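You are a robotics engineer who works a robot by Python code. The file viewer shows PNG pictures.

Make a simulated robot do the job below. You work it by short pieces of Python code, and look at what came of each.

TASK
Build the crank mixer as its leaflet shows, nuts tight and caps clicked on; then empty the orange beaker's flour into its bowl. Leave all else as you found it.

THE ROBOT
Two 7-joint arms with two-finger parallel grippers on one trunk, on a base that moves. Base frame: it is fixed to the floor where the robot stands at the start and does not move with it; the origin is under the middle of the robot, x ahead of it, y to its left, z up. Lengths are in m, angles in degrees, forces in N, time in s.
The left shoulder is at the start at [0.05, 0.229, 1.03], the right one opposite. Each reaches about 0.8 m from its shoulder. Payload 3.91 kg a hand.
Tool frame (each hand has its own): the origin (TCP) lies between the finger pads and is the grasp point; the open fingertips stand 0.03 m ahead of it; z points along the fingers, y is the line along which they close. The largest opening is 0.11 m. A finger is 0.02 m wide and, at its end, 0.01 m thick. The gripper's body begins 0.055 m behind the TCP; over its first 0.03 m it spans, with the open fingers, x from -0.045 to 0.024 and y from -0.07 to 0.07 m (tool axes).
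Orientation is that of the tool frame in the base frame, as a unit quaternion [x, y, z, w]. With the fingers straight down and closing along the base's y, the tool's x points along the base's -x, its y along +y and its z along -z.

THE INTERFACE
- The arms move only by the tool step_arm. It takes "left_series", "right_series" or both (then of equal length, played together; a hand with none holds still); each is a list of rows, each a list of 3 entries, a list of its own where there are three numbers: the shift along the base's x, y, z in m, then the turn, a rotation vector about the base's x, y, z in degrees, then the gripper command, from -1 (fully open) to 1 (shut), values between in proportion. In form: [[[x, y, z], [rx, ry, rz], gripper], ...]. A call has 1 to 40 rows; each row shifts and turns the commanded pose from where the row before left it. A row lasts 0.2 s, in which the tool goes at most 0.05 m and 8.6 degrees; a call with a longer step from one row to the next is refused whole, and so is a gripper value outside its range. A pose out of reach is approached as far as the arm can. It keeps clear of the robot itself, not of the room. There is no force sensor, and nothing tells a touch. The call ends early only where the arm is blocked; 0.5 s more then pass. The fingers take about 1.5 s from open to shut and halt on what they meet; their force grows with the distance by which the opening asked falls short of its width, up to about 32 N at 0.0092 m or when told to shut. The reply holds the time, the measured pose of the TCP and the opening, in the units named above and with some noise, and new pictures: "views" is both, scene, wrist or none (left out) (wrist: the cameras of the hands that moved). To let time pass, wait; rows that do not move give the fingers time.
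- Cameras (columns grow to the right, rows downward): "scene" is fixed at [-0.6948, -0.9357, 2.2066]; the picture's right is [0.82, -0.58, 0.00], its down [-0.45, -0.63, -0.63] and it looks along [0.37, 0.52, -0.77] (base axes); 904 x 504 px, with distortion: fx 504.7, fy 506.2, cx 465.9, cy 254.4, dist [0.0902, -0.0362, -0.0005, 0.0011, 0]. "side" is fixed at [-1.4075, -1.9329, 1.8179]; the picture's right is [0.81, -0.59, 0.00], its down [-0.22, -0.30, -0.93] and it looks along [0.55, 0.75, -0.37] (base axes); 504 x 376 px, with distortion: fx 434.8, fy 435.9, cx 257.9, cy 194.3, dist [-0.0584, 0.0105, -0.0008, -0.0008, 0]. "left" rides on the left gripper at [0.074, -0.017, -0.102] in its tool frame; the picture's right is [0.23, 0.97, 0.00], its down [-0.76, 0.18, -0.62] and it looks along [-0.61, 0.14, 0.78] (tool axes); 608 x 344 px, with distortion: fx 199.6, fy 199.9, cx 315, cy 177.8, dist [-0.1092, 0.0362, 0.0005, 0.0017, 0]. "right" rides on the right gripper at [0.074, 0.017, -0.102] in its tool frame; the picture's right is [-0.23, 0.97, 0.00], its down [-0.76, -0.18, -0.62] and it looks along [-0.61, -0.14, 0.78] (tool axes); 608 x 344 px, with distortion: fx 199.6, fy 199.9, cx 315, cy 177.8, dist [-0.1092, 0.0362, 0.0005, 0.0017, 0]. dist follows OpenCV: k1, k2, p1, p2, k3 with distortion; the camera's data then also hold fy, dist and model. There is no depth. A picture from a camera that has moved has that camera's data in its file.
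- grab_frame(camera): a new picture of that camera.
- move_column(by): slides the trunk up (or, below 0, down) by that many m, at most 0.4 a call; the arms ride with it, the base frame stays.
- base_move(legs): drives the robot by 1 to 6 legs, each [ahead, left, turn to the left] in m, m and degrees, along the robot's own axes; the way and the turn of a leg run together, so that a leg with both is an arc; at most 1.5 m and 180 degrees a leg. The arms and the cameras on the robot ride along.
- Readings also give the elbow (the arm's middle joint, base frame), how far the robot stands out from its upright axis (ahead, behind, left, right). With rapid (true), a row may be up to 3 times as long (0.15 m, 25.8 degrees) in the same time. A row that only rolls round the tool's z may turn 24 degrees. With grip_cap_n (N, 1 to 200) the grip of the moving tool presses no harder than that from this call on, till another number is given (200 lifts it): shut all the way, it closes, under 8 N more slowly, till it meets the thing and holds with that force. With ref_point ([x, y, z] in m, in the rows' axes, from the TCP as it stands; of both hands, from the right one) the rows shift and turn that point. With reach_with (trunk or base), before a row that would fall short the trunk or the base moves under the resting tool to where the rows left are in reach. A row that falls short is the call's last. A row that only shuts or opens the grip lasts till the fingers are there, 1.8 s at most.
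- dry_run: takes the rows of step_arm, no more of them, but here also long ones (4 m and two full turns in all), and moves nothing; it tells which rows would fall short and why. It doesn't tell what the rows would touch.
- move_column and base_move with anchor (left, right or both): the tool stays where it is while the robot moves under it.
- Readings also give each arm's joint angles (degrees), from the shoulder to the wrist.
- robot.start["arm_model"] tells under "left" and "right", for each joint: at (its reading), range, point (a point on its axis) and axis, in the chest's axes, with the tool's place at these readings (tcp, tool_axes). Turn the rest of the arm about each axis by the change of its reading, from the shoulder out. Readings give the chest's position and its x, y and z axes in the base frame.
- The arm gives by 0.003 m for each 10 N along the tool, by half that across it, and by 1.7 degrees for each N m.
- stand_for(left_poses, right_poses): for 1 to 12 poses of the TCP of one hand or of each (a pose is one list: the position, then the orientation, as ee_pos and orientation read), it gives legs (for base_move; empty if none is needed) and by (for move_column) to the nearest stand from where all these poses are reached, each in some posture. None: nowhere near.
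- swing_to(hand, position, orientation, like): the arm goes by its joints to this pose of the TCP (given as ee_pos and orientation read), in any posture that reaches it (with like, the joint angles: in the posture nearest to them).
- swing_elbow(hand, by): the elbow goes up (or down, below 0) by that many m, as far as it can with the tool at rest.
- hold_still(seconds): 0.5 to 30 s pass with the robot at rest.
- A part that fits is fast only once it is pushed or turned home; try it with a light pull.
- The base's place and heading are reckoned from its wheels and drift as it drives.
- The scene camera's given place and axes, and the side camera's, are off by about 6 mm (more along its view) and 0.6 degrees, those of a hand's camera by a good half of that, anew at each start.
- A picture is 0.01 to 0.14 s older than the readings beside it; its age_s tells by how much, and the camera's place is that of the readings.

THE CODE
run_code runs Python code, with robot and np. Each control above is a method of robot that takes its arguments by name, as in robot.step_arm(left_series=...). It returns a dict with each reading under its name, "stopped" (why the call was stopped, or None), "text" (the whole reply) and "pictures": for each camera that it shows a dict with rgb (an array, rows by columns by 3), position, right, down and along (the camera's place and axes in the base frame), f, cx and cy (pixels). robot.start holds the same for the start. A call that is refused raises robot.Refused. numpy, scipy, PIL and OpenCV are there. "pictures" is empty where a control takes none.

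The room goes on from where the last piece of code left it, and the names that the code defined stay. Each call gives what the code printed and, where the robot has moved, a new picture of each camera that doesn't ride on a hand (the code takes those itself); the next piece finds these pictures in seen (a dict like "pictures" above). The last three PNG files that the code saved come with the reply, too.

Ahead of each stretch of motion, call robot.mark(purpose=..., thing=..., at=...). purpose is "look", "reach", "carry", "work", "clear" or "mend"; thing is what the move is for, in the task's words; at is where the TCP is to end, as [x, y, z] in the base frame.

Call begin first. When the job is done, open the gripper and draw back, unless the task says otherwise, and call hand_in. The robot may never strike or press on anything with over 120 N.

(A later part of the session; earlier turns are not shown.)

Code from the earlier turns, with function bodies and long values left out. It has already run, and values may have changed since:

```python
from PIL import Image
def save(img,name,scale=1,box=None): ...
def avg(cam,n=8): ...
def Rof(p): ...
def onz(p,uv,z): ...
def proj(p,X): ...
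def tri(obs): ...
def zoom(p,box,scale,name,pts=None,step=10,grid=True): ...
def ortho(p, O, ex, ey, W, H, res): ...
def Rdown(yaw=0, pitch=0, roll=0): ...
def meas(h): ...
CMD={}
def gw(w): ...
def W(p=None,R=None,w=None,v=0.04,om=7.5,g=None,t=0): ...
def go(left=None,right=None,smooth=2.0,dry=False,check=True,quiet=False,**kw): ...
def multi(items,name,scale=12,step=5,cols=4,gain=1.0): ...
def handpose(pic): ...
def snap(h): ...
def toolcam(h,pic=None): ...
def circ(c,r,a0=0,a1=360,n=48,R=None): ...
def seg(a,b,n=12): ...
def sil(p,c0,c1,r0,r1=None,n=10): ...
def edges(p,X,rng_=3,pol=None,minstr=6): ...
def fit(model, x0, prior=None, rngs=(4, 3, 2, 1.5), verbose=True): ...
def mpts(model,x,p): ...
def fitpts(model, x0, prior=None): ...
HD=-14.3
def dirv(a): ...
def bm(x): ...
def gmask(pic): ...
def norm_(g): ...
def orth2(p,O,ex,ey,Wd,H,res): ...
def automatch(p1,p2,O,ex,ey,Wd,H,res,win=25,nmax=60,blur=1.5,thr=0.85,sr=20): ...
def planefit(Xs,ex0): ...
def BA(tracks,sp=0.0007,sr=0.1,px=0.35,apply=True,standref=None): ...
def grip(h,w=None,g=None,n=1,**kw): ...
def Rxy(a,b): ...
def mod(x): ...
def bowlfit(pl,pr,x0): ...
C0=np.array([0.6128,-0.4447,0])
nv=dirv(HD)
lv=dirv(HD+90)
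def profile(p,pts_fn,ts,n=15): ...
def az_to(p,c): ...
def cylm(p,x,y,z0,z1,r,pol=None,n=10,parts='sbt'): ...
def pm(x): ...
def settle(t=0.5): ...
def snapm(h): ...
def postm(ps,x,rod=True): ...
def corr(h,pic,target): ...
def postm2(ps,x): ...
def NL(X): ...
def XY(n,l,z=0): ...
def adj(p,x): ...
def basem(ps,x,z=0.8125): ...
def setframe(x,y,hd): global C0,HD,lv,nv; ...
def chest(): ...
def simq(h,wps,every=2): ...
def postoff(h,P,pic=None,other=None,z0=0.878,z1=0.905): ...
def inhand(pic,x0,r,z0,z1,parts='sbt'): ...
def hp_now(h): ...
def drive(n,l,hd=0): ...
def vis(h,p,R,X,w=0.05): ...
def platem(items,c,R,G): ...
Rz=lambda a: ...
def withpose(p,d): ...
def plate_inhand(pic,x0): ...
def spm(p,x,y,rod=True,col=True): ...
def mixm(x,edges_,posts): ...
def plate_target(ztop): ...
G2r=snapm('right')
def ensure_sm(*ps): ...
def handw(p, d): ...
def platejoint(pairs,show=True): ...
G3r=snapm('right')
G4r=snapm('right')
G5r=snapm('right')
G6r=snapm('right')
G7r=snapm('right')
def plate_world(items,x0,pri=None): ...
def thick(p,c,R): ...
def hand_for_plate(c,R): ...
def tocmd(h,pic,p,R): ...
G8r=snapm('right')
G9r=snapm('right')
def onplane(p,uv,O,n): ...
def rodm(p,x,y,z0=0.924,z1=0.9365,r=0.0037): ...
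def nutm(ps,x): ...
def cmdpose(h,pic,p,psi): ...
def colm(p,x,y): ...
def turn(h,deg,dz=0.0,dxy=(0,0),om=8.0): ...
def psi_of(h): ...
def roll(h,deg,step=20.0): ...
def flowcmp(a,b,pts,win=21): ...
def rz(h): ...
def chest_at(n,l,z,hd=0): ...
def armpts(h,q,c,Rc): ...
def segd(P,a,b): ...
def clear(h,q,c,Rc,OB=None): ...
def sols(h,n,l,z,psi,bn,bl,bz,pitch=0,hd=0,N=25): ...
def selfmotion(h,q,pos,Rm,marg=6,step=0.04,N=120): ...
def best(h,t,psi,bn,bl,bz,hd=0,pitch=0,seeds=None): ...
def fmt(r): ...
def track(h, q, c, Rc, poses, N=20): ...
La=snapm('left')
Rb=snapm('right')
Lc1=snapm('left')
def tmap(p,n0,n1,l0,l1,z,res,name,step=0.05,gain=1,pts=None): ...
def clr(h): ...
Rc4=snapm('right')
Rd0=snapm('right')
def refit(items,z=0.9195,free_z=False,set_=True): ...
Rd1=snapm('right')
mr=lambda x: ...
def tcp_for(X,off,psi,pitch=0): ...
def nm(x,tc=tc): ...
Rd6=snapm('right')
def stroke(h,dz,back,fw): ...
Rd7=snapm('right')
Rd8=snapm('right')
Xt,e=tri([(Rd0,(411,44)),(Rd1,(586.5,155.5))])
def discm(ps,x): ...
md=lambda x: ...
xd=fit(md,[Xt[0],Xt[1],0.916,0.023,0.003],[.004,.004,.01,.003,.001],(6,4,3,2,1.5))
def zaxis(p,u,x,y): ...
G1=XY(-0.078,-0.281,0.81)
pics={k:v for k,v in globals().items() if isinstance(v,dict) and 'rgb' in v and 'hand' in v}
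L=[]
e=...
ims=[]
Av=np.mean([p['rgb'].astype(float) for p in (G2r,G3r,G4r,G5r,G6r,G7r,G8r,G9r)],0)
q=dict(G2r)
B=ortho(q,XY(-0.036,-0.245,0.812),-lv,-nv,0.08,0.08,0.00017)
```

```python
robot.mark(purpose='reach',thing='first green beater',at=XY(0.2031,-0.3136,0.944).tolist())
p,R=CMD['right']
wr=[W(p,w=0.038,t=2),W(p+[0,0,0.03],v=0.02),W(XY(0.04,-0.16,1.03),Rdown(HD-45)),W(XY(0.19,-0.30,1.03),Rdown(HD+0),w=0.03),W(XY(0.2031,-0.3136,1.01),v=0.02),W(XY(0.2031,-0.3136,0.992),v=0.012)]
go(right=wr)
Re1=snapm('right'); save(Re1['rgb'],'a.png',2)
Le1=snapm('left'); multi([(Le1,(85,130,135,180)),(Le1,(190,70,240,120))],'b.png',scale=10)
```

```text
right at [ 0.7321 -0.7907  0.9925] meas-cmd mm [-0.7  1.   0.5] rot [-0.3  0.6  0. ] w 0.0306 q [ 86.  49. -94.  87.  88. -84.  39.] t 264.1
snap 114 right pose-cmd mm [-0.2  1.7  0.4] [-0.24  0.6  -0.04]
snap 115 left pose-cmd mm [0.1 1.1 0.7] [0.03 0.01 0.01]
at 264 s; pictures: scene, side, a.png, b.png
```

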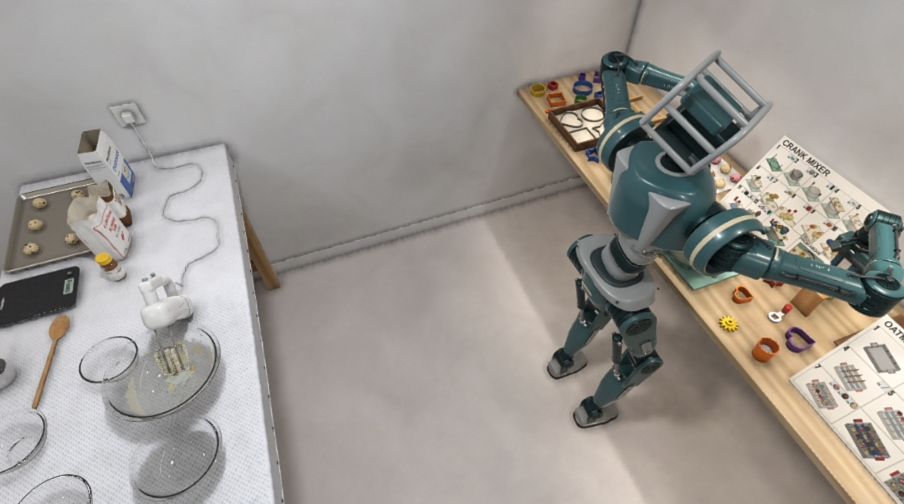

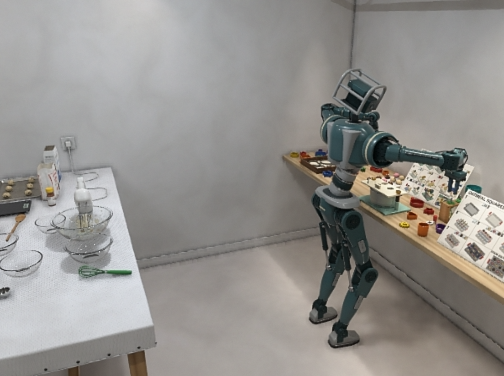

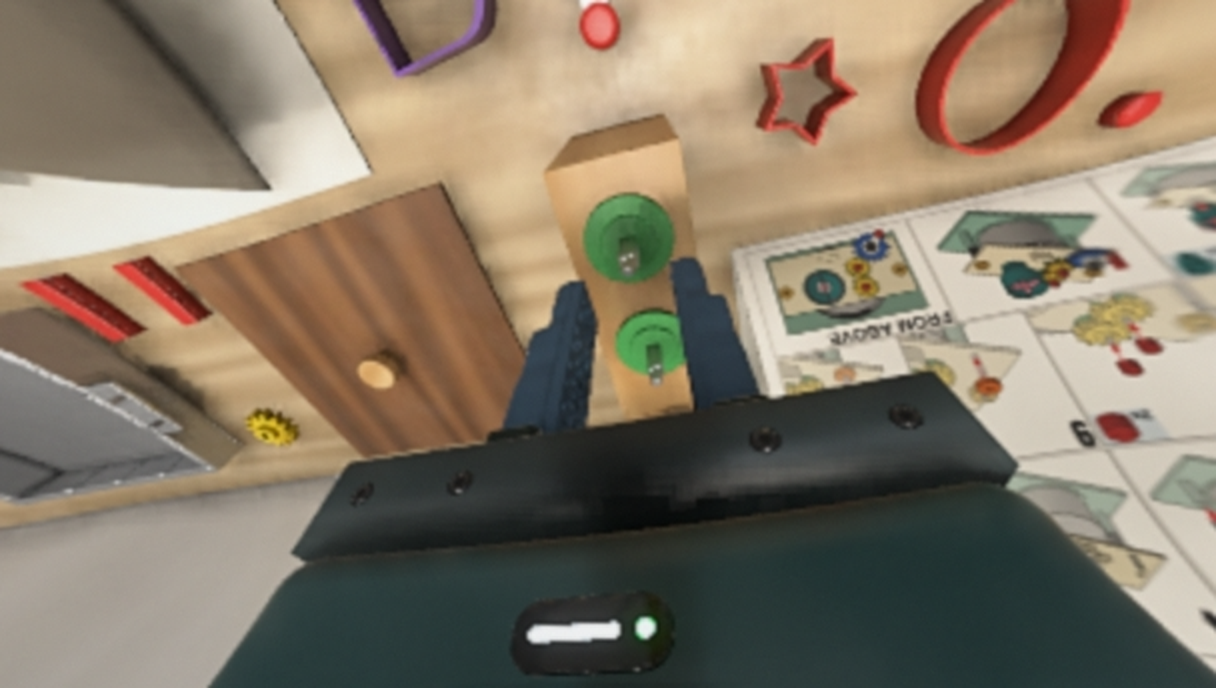

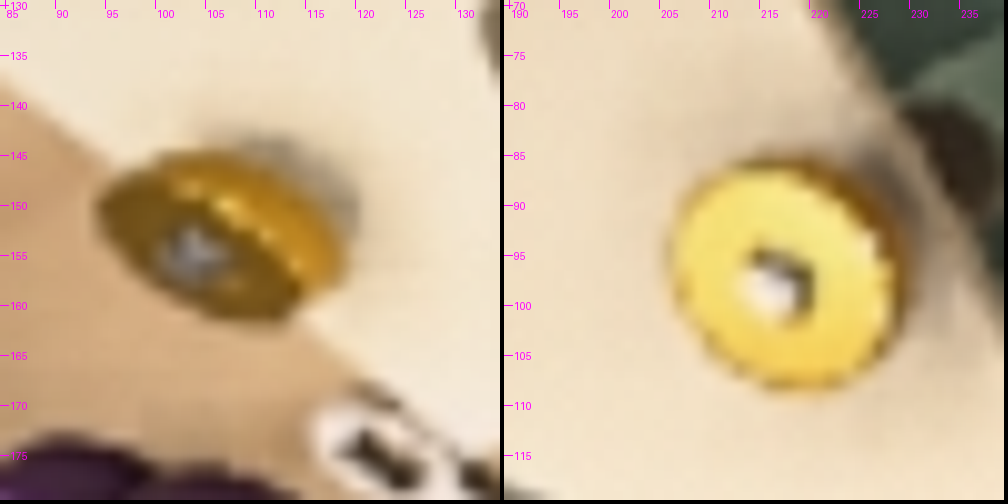

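```python
xf,mf=refit([(Le1,k) for k in('F','B','L','R','hop','b1','b2')],free_z=True,set_=False)
out=[]
for sg,box in((-1,(85,130,135,180)),(1,(190,70,240,120))):
    Pp=np.r_[xf[:2],0]+Rz(xf[2])@[0,sg*0.1178,0]
    m=lambda x:cylm(Le1,Pp[0]+x[2],Pp[1]+x[3],x[0],x[1],0.0141,parts='bt',n=14)
    x=fit(m,[0.921,0.932,0,0],[.005,.005,.0004,.0004],(3,2,1.5)); print(sg,'bottom-plate mm',(x[0]-xf[3])*1000,'top-plate',(x[1]-xf[3])*1000)
    out.append((Le1,box,np.vstack([mpts(m,x,Le1),proj(Le1,np.array([[Pp[0],Pp[1],xf[3]+0.0171]]))])))
multi(out,'b.png',scale=12)
```

```text
fit [  0.6115  -0.4385 -13.8148   0.9189] sd mm [ 0.09  0.19 51.66  0.22] n 197 med px 0.13
shift NL mm [0.9 0.4] hd 0.01 z 0.9189
fit [ 0.9231  0.9332 -0.0001 -0.    ] sd mm [0.42 0.36 0.24 0.39] n 28 med px 0.07
-1 bottom-plate mm 4.27609593238365 top-plate 14.352525584272357
fit [ 0.9244  0.9362 -0.0005 -0.0001] sd mm [1.19 0.73 0.22 0.39] n 22 med px 0.08
1 bottom-plate mm 5.5610935153107555 top-plate 17.331392861676953
at 264 s; pictures: b.png
```

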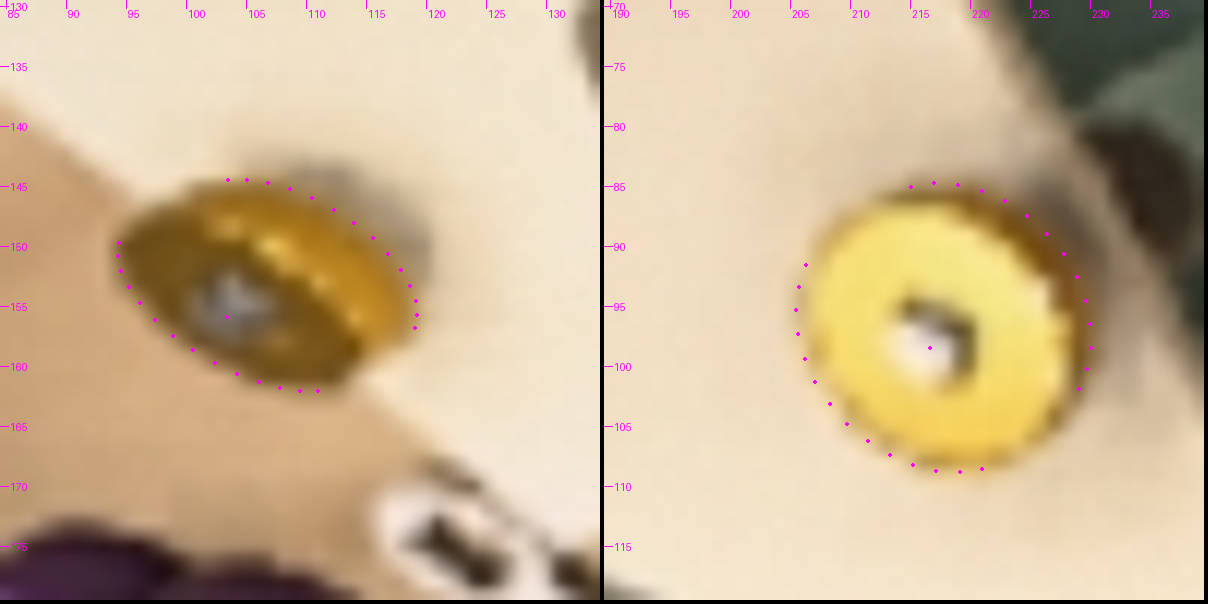

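```python
for nme in['H10','H11','H12','H13','H15','H16','H17','H18','H19','Rc3','Rc4','Rd5','Rd6','Rd7','Rd8']:
    p=globals()[nme]; tc=toolcam(p['hand'],p)
    def mm(x): 
        a=az_to(tc,[x[0],x[1],0])
        return [(tc,circ([x[0],x[1],x[2]],0.0141,a-55,a+55,14)),(tc,circ([x[0],x[1],x[2]-0.0115],0.0141,a+135,a+225,12))]
    x=fit(lambda x:mm([x[0],x[1],x[2]]),[0,0,0.031],[.0003,.002,.01],(4,3,2,1.5),verbose=False)
    hp,hR=handpose(p); print(nme,(x*1000).round(1),'bottom z',(hp+hR@x).round(4))
out=[]
for p,c0,hd in((La,(0.6141,-0.4420),-13.93),(Rb,(0.6141,-0.4420),-13.93),(Rd0,C0,HD)):
    Pp=np.r_[c0[0],c0[1],0]+Rz(hd)@[0,0.1178,0]; u=proj(p,Pp+[0,0,0.927]).ravel().astype(int)
    out.append((p,(u[0]-18,u[1]-18,u[0]+18,u[1]+18)))
out.append((Rc4,(13,240,49,276)))
multi(out,'b.png',scale=14,cols=2)
```

```text
H10 [-0.2 -0.4 31.1] bottom z [ 0.6417 -0.3266  0.9273]
H11 [-0.2 -0.5 31.1] bottom z [ 0.6416 -0.3267  0.9274]
H12 [ 0.2 -1.  30.1] bottom z [ 0.6436 -0.3277  0.9261]
H13 [ 0.3 -0.1 30.7] bottom z [ 0.6431 -0.3275  0.9241]
H15 [ 0.2 -0.1 30.2] bottom z [ 0.643  -0.3277  0.9233]
H16 [ 0.2  0.  28. ] bottom z [ 0.6425 -0.3267  0.9233]
H17 [ 0.4 -0.  27.8] bottom z [ 0.6434 -0.3274  0.9219]
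H18 [-0.1 -0.2 27.6] bottom z [ 0.6426 -0.3271  0.9228]
H19 [-0.1 -0.5 28. ] bottom z [ 0.6423 -0.3267  0.9226]
Rc3 [-0.   0.4 33.1] bottom z [ 0.6567 -1.2527  0.8022]
Rc4 [-0.2  0.1 32.6] bottom z [ 0.6545 -1.1933  1.0577]
Rd5 [-0.1  2.1 32.3] bottom z [ 0.582  -0.5521  0.9281]
Rd6 [-0.7 -0.2 29.6] bottom z [ 0.5807 -0.5525  0.9276]
Rd7 [-0.5 -0.3 28.3] bottom z [ 0.5816 -0.5515  0.924 ]
Rd8 [-0.5  0.1 27.7] bottom z [ 0.5819 -0.5521  0.9231]
at 264 s; pictures: b.png
```

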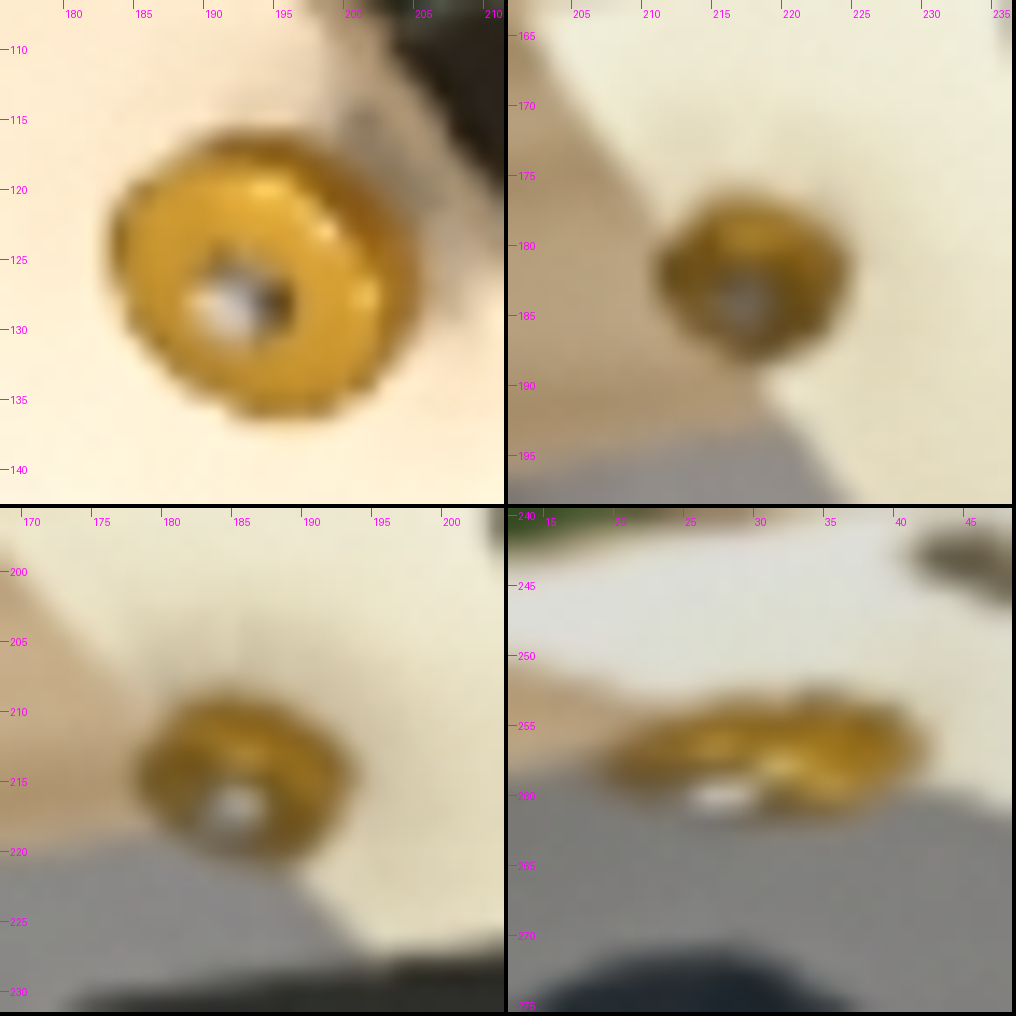

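```python
x,m=plate_world([(Le1,k) for k in('F','B','L','R','hop','b1','b2')],[C0[0],C0[1],0.9195,HD,0.0,0.0])
md=lambda x:discm([Re1],[x[0],x[1],x[2],0.0227,0.003])
xb=fit(md,[xd[0],xd[1],0.9085],[.003,.003,.001],(3,2,1.5)); print(NL(xb),NL(handpose(Re1)[0]))
def sqm(c,a,s,z0,z1):
    P=[np.r_[c[:2],0]+Rz(HD+a)@[sx*s/2,sy*s/2,0] for sx,sy in((1,1),(1,-1),(-1,-1),(-1,1))]
    return np.vstack([seg(P[i]+[0,0,z],P[(i+1)%4]+[0,0,z],5) for i in range(4) for z in(z0,z1)])
X2=onz(Re1,(326.5,171.5),0.9085); print(NL(X2))
multi([(Re1,(295,105,335,145)),(Re1,(295,105,335,145),proj(Re1,sqm(xb,0,0.008,0.9115,0.932))),(Re1,(308,160,348,200)),(Rd1,(545,130,595,165),proj(Rd1,sqm(xd,0,0.008,0.9115,0.932)))],'a.png',scale=13,cols=2,gain=1.3)
```

```text
fit [  0.6114  -0.4387   0.9186 -13.7923  -0.0026  -0.0018] sd mm [ 0.11  0.24  0.3  54.03  1.75  3.22] n 197 med px 0.14
tilt deg about n,l -0.11763167657868265 -0.13588193464415557 NL [0.0009 0.0002 0.9186]
fit [ 0.7331 -0.7926  0.9078] sd mm [0.24 0.2  0.66] n 26 med px 0.12
[ 0.2037 -0.3143  0.9078] [ 0.2025 -0.312   0.9924]
[ 0.2671 -0.3145  0.9085]
at 264 s; pictures: a.png
```

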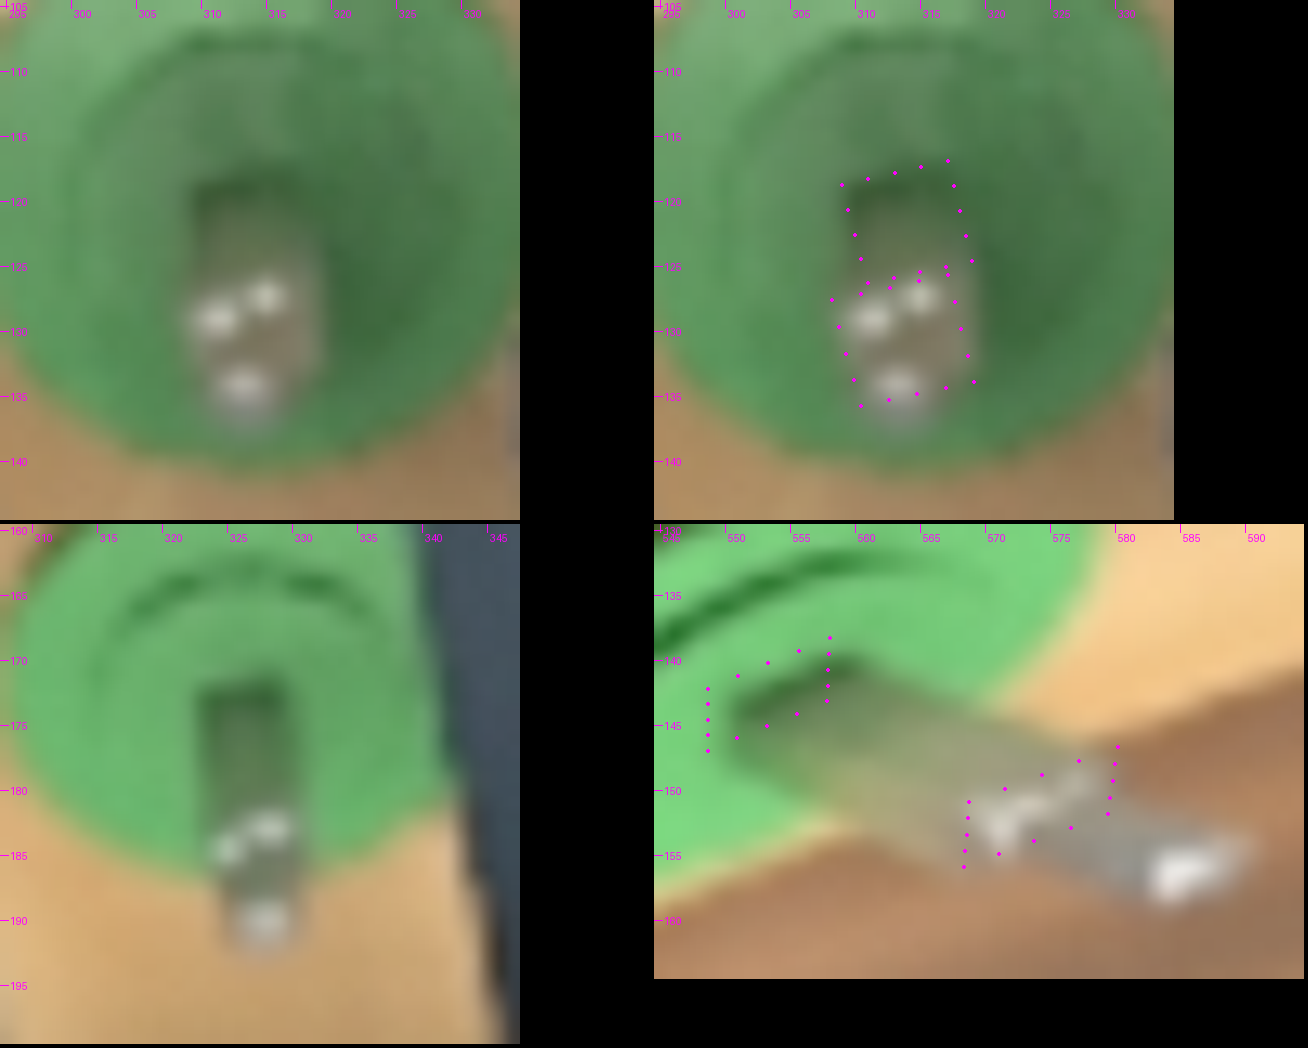

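```python
B1=np.array([(xb[0]+xd[0])/2,(xb[1]+xd[1])/2,0.946]); pc,Rcmd=cmdpose('right',Re1,B1,0)
go(right=[W(pc+[0,0,0.012],Rcmd,w=0.022,v=0.018),W(pc,v=0.006)],smooth=1.5)
Re2=snapm('right')
md=lambda x:[(Re2,circ([x[0],x[1],x[2]-0.003],0.0227,az_to(Re2,x)-60,az_to(Re2,x)+60,16)),(Re2,circ([x[0],x[1],x[2]],0.0227,az_to(Re2,x)+160,az_to(Re2,x)+200,8))]
xb2=fit(md,[B1[0],B1[1],0.9085],[.003,.003,.001],(3,2,1.5)); hp,hR=handpose(Re2); print('in tool',(hR.T@(xb2-hp)*1000).round(1))
zoom(Re2,(265,95,365,190),9,'a.png',mpts(md,xb2,Re2))
```

```text
right at [ 0.7335 -0.7935  0.9476] meas-cmd mm [0.3 0.4 2. ] rot [-0.1  0.4 -0.1] w 0.0221 q [ 81.  48. -95.  86.  85. -78.  38.] t 265.7
snap 116 right pose-cmd mm [0.1 1.5 1.3] [-0.17  0.4  -0.13]
fit [ 0.7328 -0.793   0.9089] sd mm [0.25 0.22 0.61] n 22 med px 0.23
in tool [ 0.5 -0.8 37.9]
at 266 s; pictures: scene, side, a.png
```

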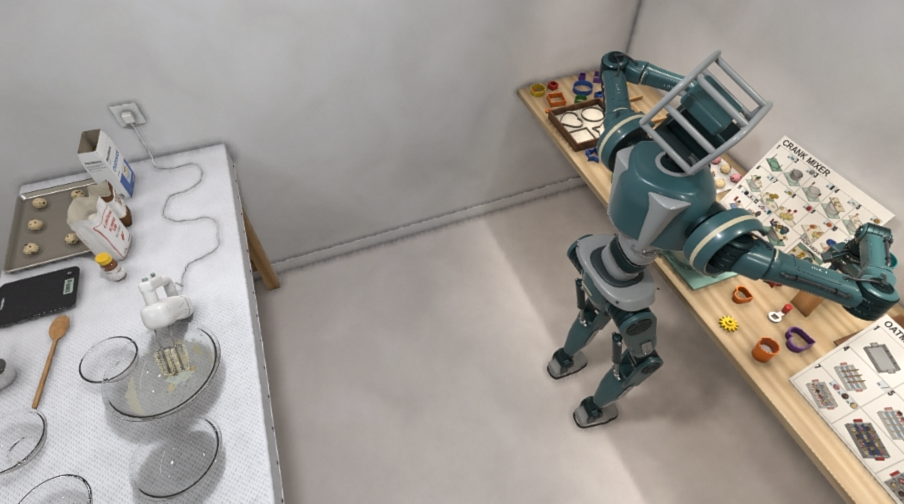

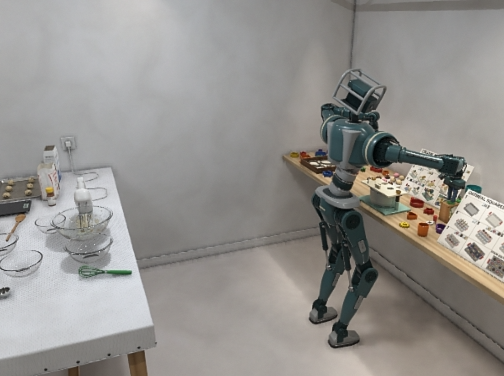

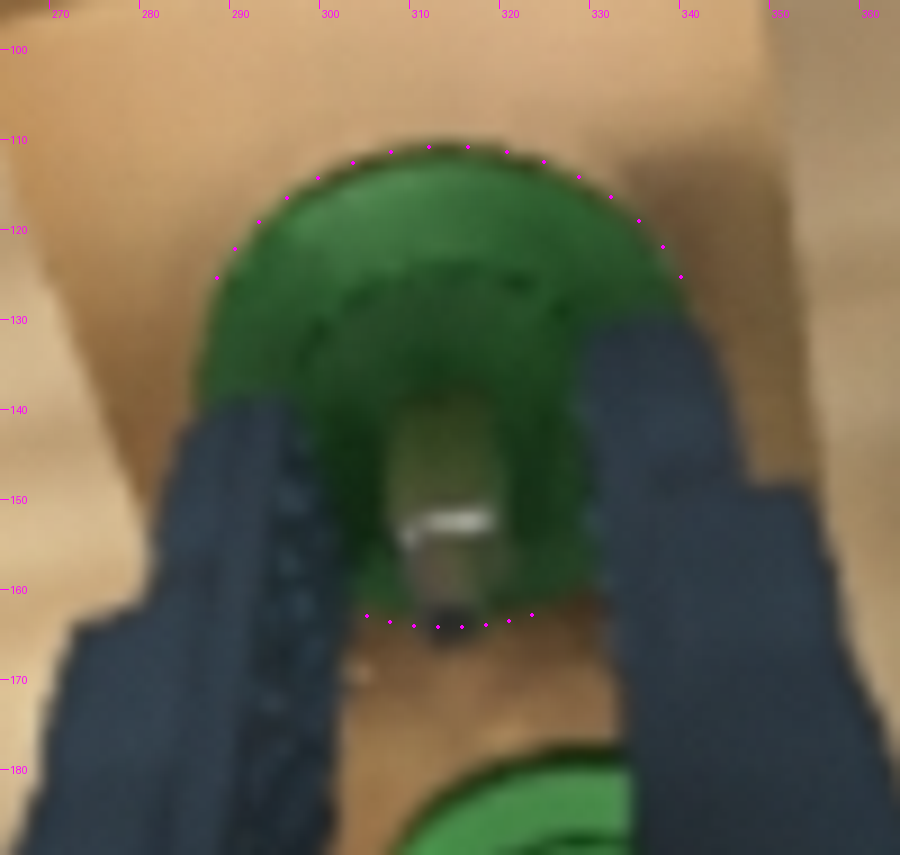

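```python
grip('right',g=1)
robot.mark(purpose='carry',thing='first green beater',at=XY(0.024,0.0393,0.961).tolist())
p,R=CMD['right']
go(right=[W(p+[0,0,0.02],v=0.01),W(p+[0,0,0.06],v=0.015)],smooth=1.5)
Re3=snapm('right'); save(Re3['rgb'],'a.png',2)
D_=avg('side',1); zoom(D_,(425,150,495,240),9,'b.png')
```

```text
right at [ 0.7335 -0.7934  0.9477] meas-cmd mm [0.3 0.5 2.1] rot [-0.1  0.4 -0.1] w 0.0069 q [ 81.  48. -95.  86.  85. -78.  38.] t 266.9
right at [ 0.7356 -0.7941  1.0054] meas-cmd mm [ 2.4 -0.2 -0.2] rot [-0.1  0.4 -0.1] w 0.0069 q [ 88.  49. -94.  88.  89. -84.  39.] t 268.8
snap 117 right pose-cmd mm [ 3.   0.7 -0.5] [-0.16  0.42 -0.14]
at 269 s; pictures: scene, side, a.png, b.png
```

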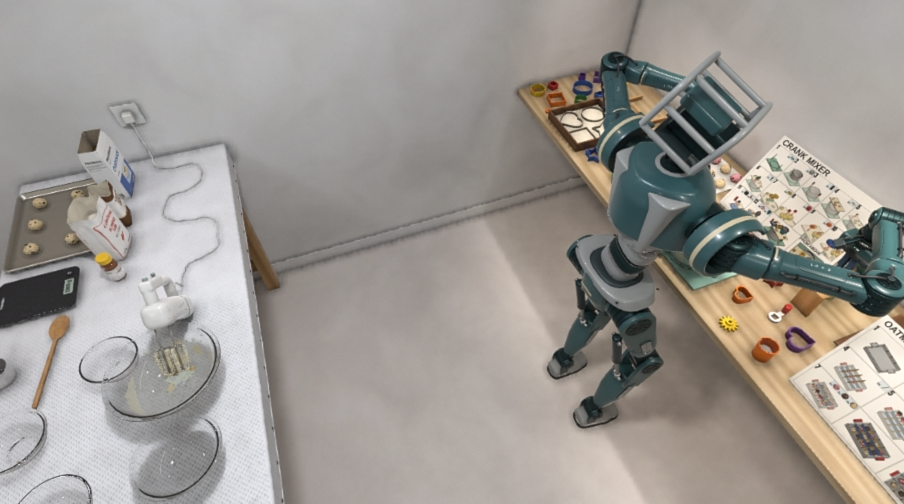

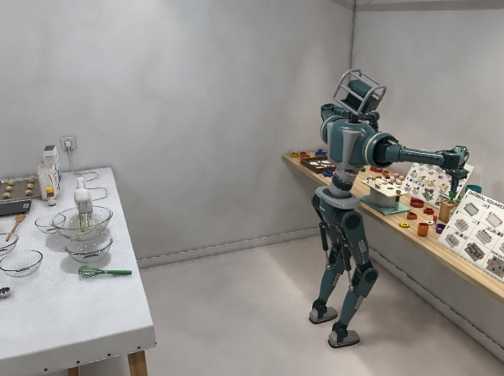

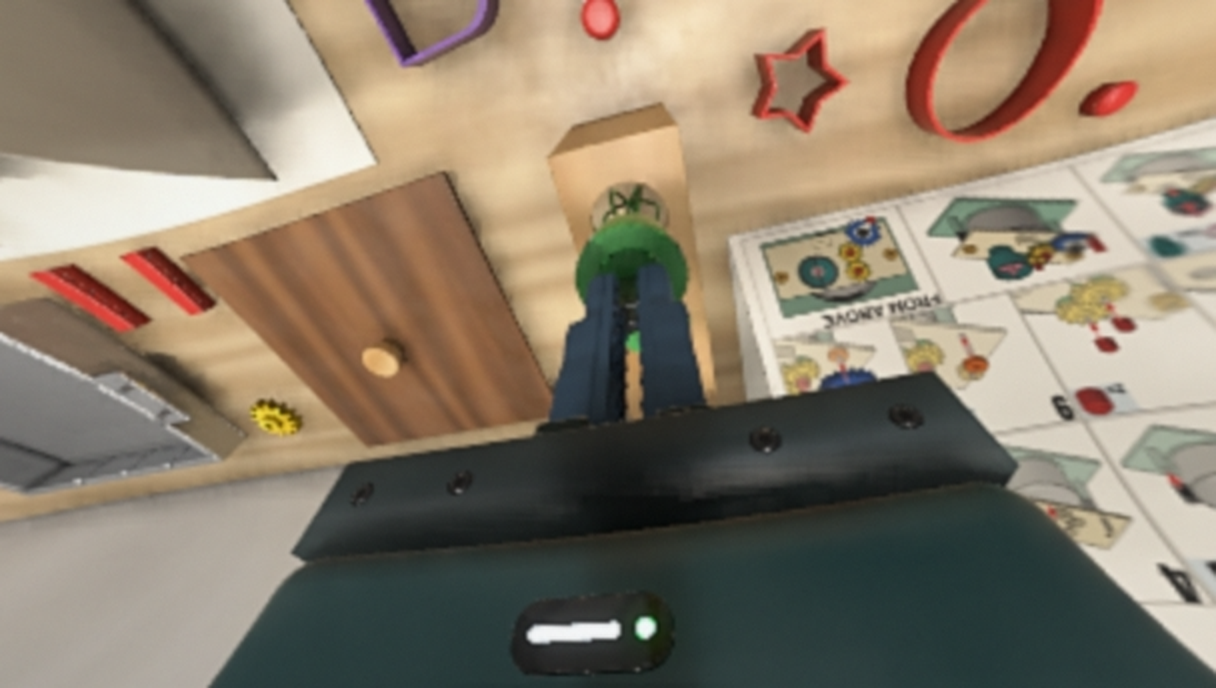

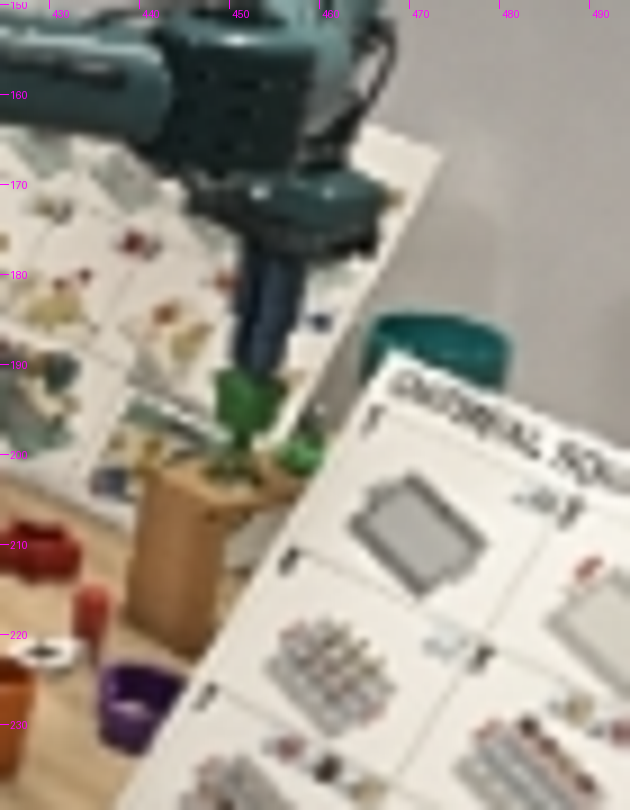

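```python
p,R=CMD['right']; p=p+[-0.002,0,0]
HB=XY(0.0241,0.0393); HF=XY(-0.0239,0.0394)
wr=[W(p+[0,0,0.045],v=0.015),W(p+[0,0,0.085],v=0.03),W(XY(0.13,-0.2,1.095),v=0.04),W(HB+[0,0,1.09]-0.01*lv,Rdown(HD+7.5),v=0.04),W(HB+[0,0,1.075],v=0.008)]
simq('right',wr,3)
go(right=wr)
Re4=snapm('right'); save(Re4['rgb'],'a.png',2)
Le4=snapm('left'); save(Le4['rgb'],'b.png',2)
```

```text
[ 0.204 -0.316  1.006] [ 87.  50. -92.  88.  88. -85.  39.] elbow [-0.04 -0.49  1.22] 0.0
[ 0.203 -0.316  1.034] [ 90.  50. -91.  89.  90. -88.  39.] elbow [-0.04 -0.49  1.23] 0.0
[ 0.191 -0.298  1.089] [ 97.  50. -92.  92.  95. -93.  43.] elbow [-0.04 -0.49  1.26] 0.0
[ 0.133 -0.202  1.094] [100.  43. -93. 106.  98. -91.  63.] elbow [-0.02 -0.46  1.27] 0.0
[ 0.083 -0.098  1.093] [102.  28. -94. 110. 100. -87.  78.] elbow [ 0.02 -0.39  1.29] 0.0
[0.035 0.006 1.09 ] [104.   9. -94. 105. 102. -85.  88.] elbow [ 0.04 -0.29  1.3 ] 0.0
[0.024 0.038 1.077] [102.   3. -95. 102. 101. -83.  90.] elbow [ 0.04 -0.26  1.3 ] 0.0
[0.024 0.039 1.075] [102.   3. -95. 101. 101. -83.  90.] elbow [ 0.04 -0.26  1.3 ] 0.0
right at [ 0.6452 -0.4057  1.0758] meas-cmd mm [1.9 0.6 0.8] rot [-0.1  0.8  0.1] w 0.0069 q [ 97.   3. -90. 101.  98. -89.  90.] t 272.9
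snap 118 right pose-cmd mm [1.5 0.8 0.3] [-0.06  0.77  0.1 ]
snap 119 left pose-cmd mm [0.4 1.1 0.8] [0.02 0.   0.01]
at 273 s; pictures: scene, side, a.png, b.png
```

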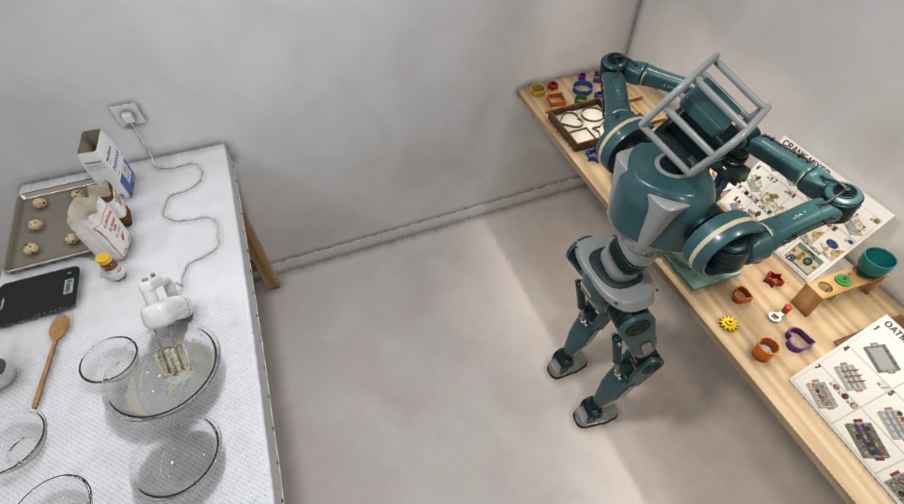

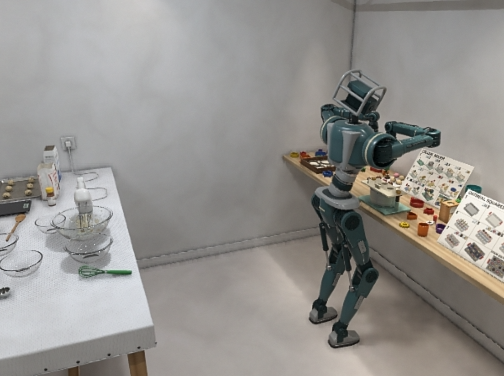

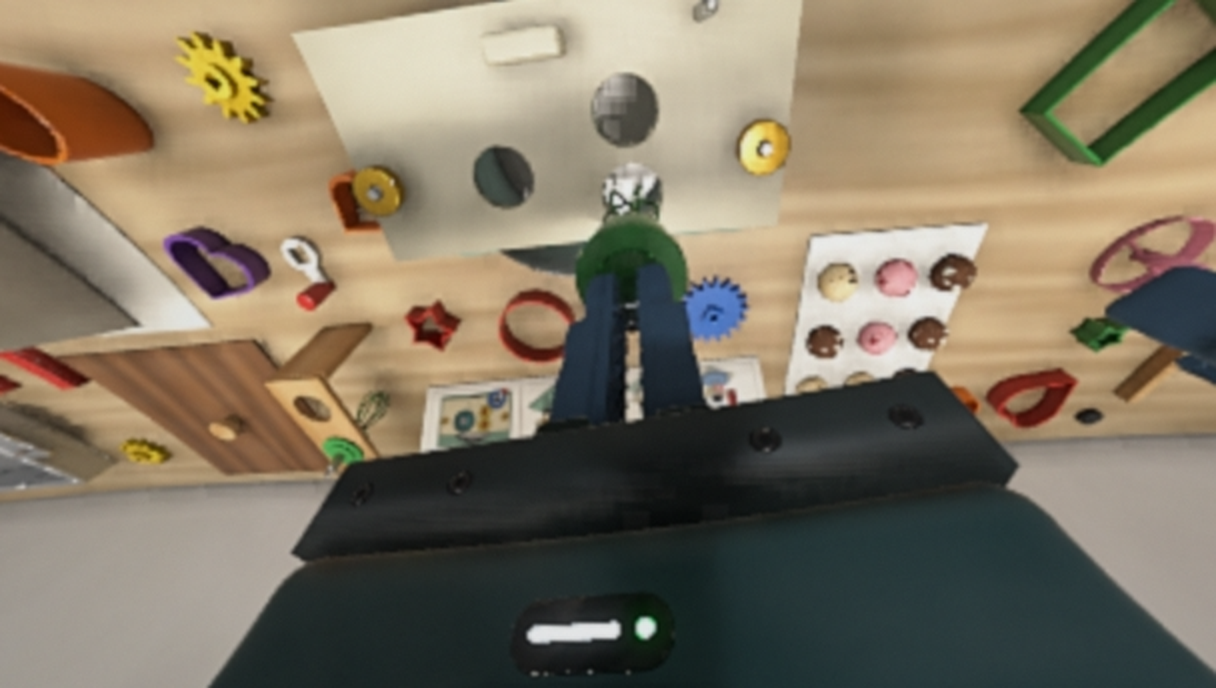

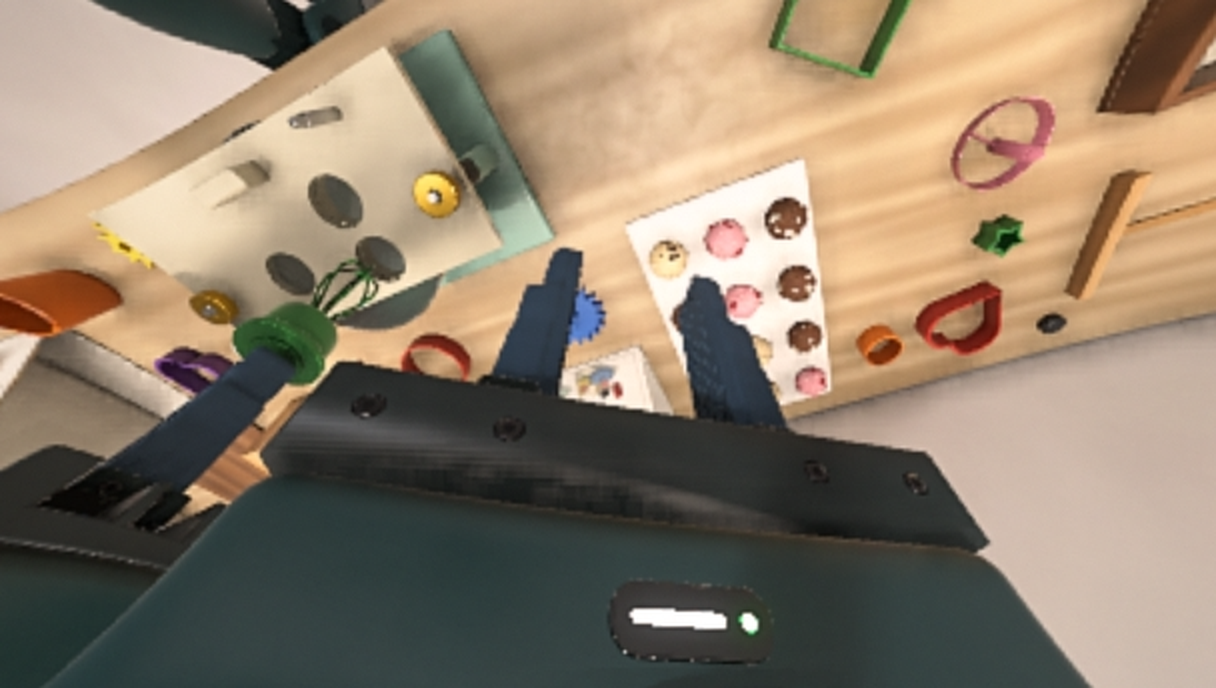

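```python
xr,m=refit([(Re4,'F',0.05,0.45),(Re4,'R'),(Re4,'L',0.2,0.97),(Re4,'B',0.03,0.2),(Re4,'B',0.8,0.97),(Re4,'hop'),(Re4,'b1')],free_z=True,set_=False)
hp,hR=handpose(Re4); tc=toolcam('right',Re4)
mi=lambda x:[(tc,circ([x[0],x[1],x[2]+0.003],0.0227,-100,75,18))]
xi=fit(mi,[0.0005,0,0.038],[.002,.002,.001],(3,2,1.5))
ax=np.array([hp+hR@[xi[0],xi[1],z] for z in np.arange(0.038,0.14,0.01)])
multi([(Re4,(280,70,350,150),np.vstack([proj(Re4,ax),mpts(mi,xi,tc)])),(Le4,(110,110,210,200),proj(Le4,ax))],'a.png',scale=7,step=10,gain=1.3)
print(NL(ax[0]),NL(ax[-1]))
```

```text
fit [  0.611   -0.438  -13.811    0.9184] sd mm [ 0.06  0.08 41.79  0.15] n 192 med px 0.13
shift NL mm [0.3 0.8] hd 0.01 z 0.9184
fit [0.0003 0.     0.0382] sd mm [0.29 0.2  0.83] n 18 med px 0.26
[0.0246 0.0402 1.0373] [0.0233 0.0398 0.9373]
at 273 s; pictures: a.png
```

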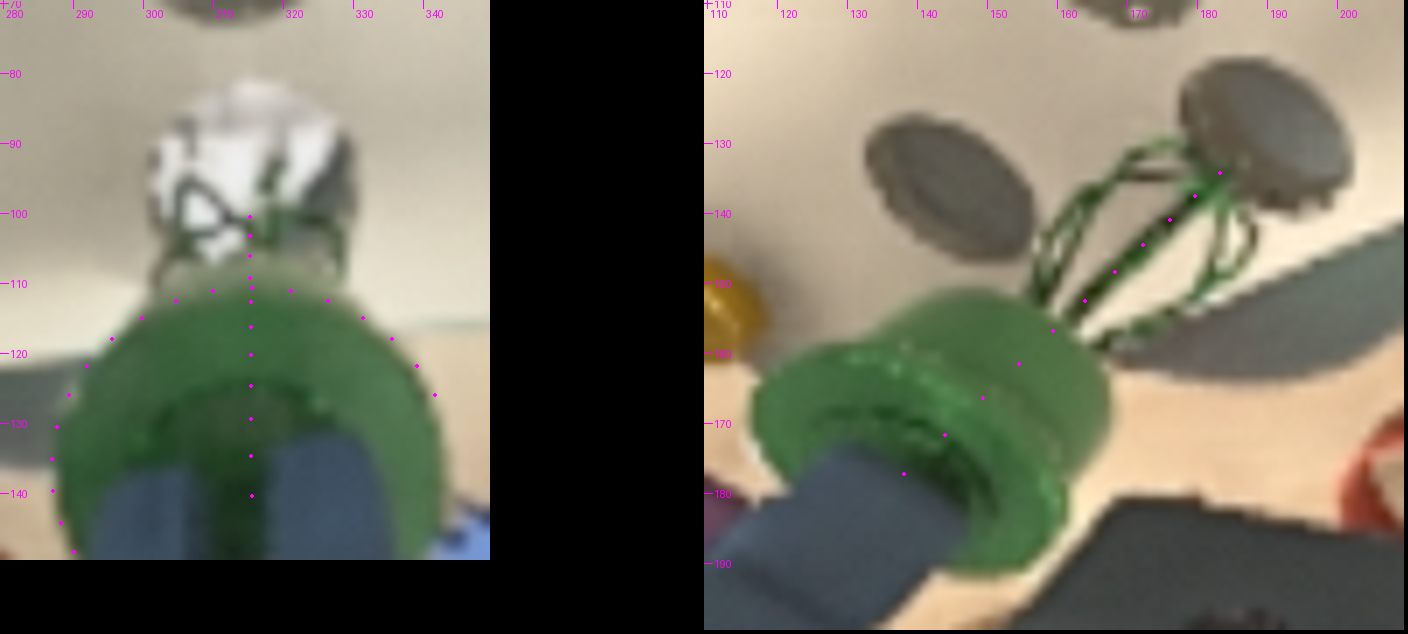

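```python
setframe(*xr[:3]); HB=XY(0.0241,0.0393); HF=XY(-0.0239,0.0394)
pt=tcp_for(HB+[0,0,0.919+0.003+0.025],[0.0003,0,0.0382],7.5); pc,Rcmd=cmdpose('right',Re4,pt,7.5)
go(right=[W(pc+[0,0,0.075],Rcmd,v=0.008),W(pc+[0,0,0.03],v=0.012),W(pc,v=0.012)],smooth=1.5)
Re5=snapm('right'); Le5=snapm('left')
xr,m=refit([(Re5,'F',0.05,0.45),(Re5,'R'),(Re5,'L',0.2,0.97),(Re5,'B',0.03,0.2),(Re5,'B',0.8,0.97),(Re5,'hop'),(Re5,'b1')],free_z=True,set_=False)
hp,hR=handpose(Re5); print('journal bottom',NL(hp+hR@[0.0003,0,0.0612]),'hole',NL(np.r_[xr[:2],0]+Rz(xr[2])@[0.0241,0.0393,0]))
multi([(Re5,(270,60,360,170)),(Le5,(130,95,220,185))],'a.png',scale=7,step=10,gain=1.3)
```

```text
right at [ 0.6429 -0.4064  0.9858] meas-cmd mm [ 0.4 -0.   0.9] rot [-0.2  0.3  0.2] w 0.0069 q [ 89.   2. -99. 101.  87. -82.  92.] t 275.4
snap 120 right pose-cmd mm [1.3 0.6 1. ] [-0.22  0.33  0.13]
snap 121 left pose-cmd mm [0.4 1.2 0.8] [0.02 0.   0.01]
fit [  0.6107  -0.4374 -14.1101   0.9186] sd mm [ 0.06  0.06 38.48  0.08] n 167 med px 0.13
shift NL mm [-0.4  0.5] hd -0.3 z 0.9186
journal bottom [0.0244 0.039  0.9247] hole [0.0239 0.0397 0.    ]
at 275 s; pictures: scene, side, a.png
```

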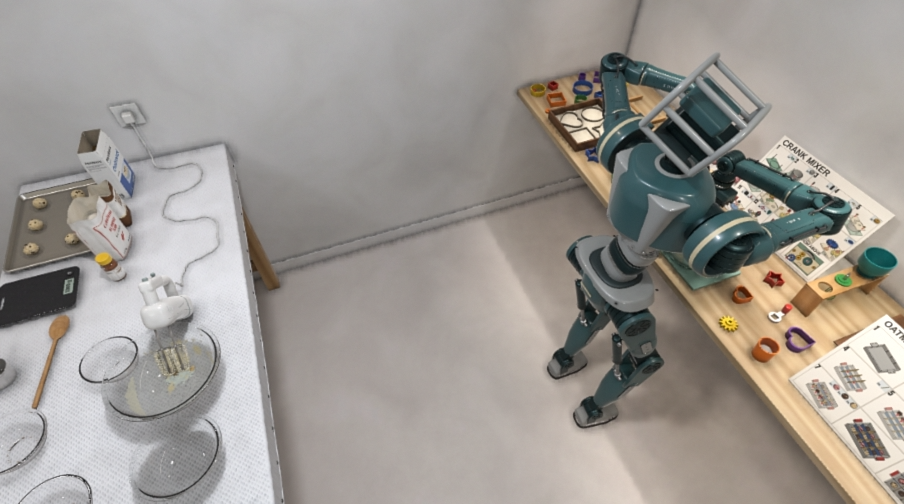

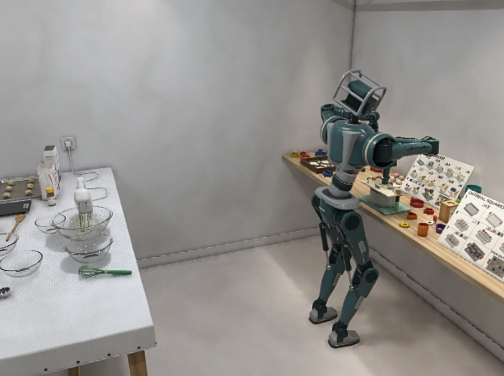

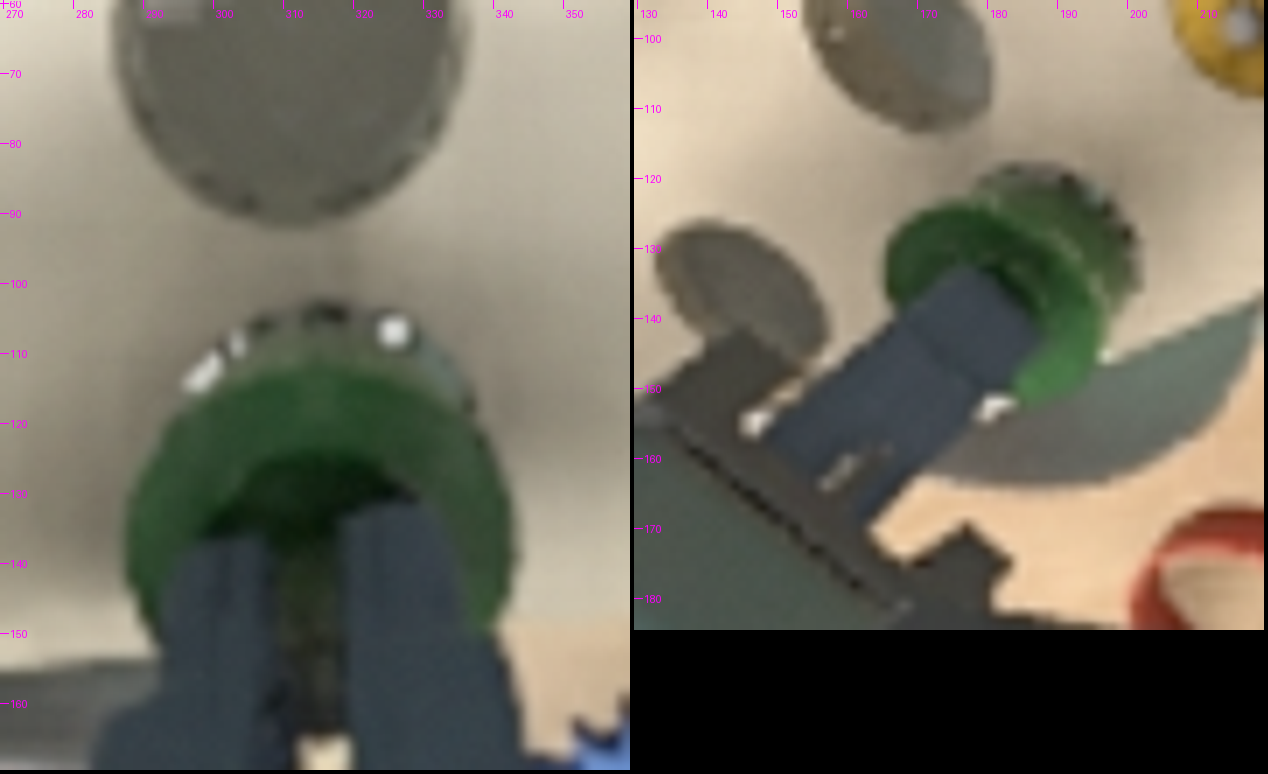

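```python
p,R=CMD['right']; p=p-0.0003*nv+0.0006*lv
go(right=[W(p+[0,0,-0.010],v=0.004)],smooth=1)
dz=meas('right')[0][2]-CMD['right'][0][2]
if dz<0.003:
    go(right=[W(np.r_[p[:2],0.9590],v=0.005)],smooth=1)
Re6=snapm('right'); Le6=snapm('left')
multi([(Re6,(270,60,360,170)),(Le6,(130,95,220,185))],'a.png',scale=7,step=10,gain=1.3)
```

```text
right at [ 0.6432 -0.4063  0.9774] meas-cmd mm [ 0.8 -0.6  2.5] rot [-0.2  0.3  0.2] w 0.0069 q [  88.    2. -100.  101.   86.  -81.   92.] t 276.6
right at [ 0.6444 -0.4053  0.9629] meas-cmd mm [2.  0.4 3.9] rot [-0.1  0.4  0.2] w 0.0069 q [  87.    2. -101.  100.   84.  -79.   92.] t 278.1
snap 122 right pose-cmd mm [1.9 0.7 4.1] [-0.09  0.48  0.2 ]
snap 123 left pose-cmd mm [ 0.1  1.1 -0.1] [-0.05  0.03  0.06]
at 278 s; pictures: scene, side, a.png
```

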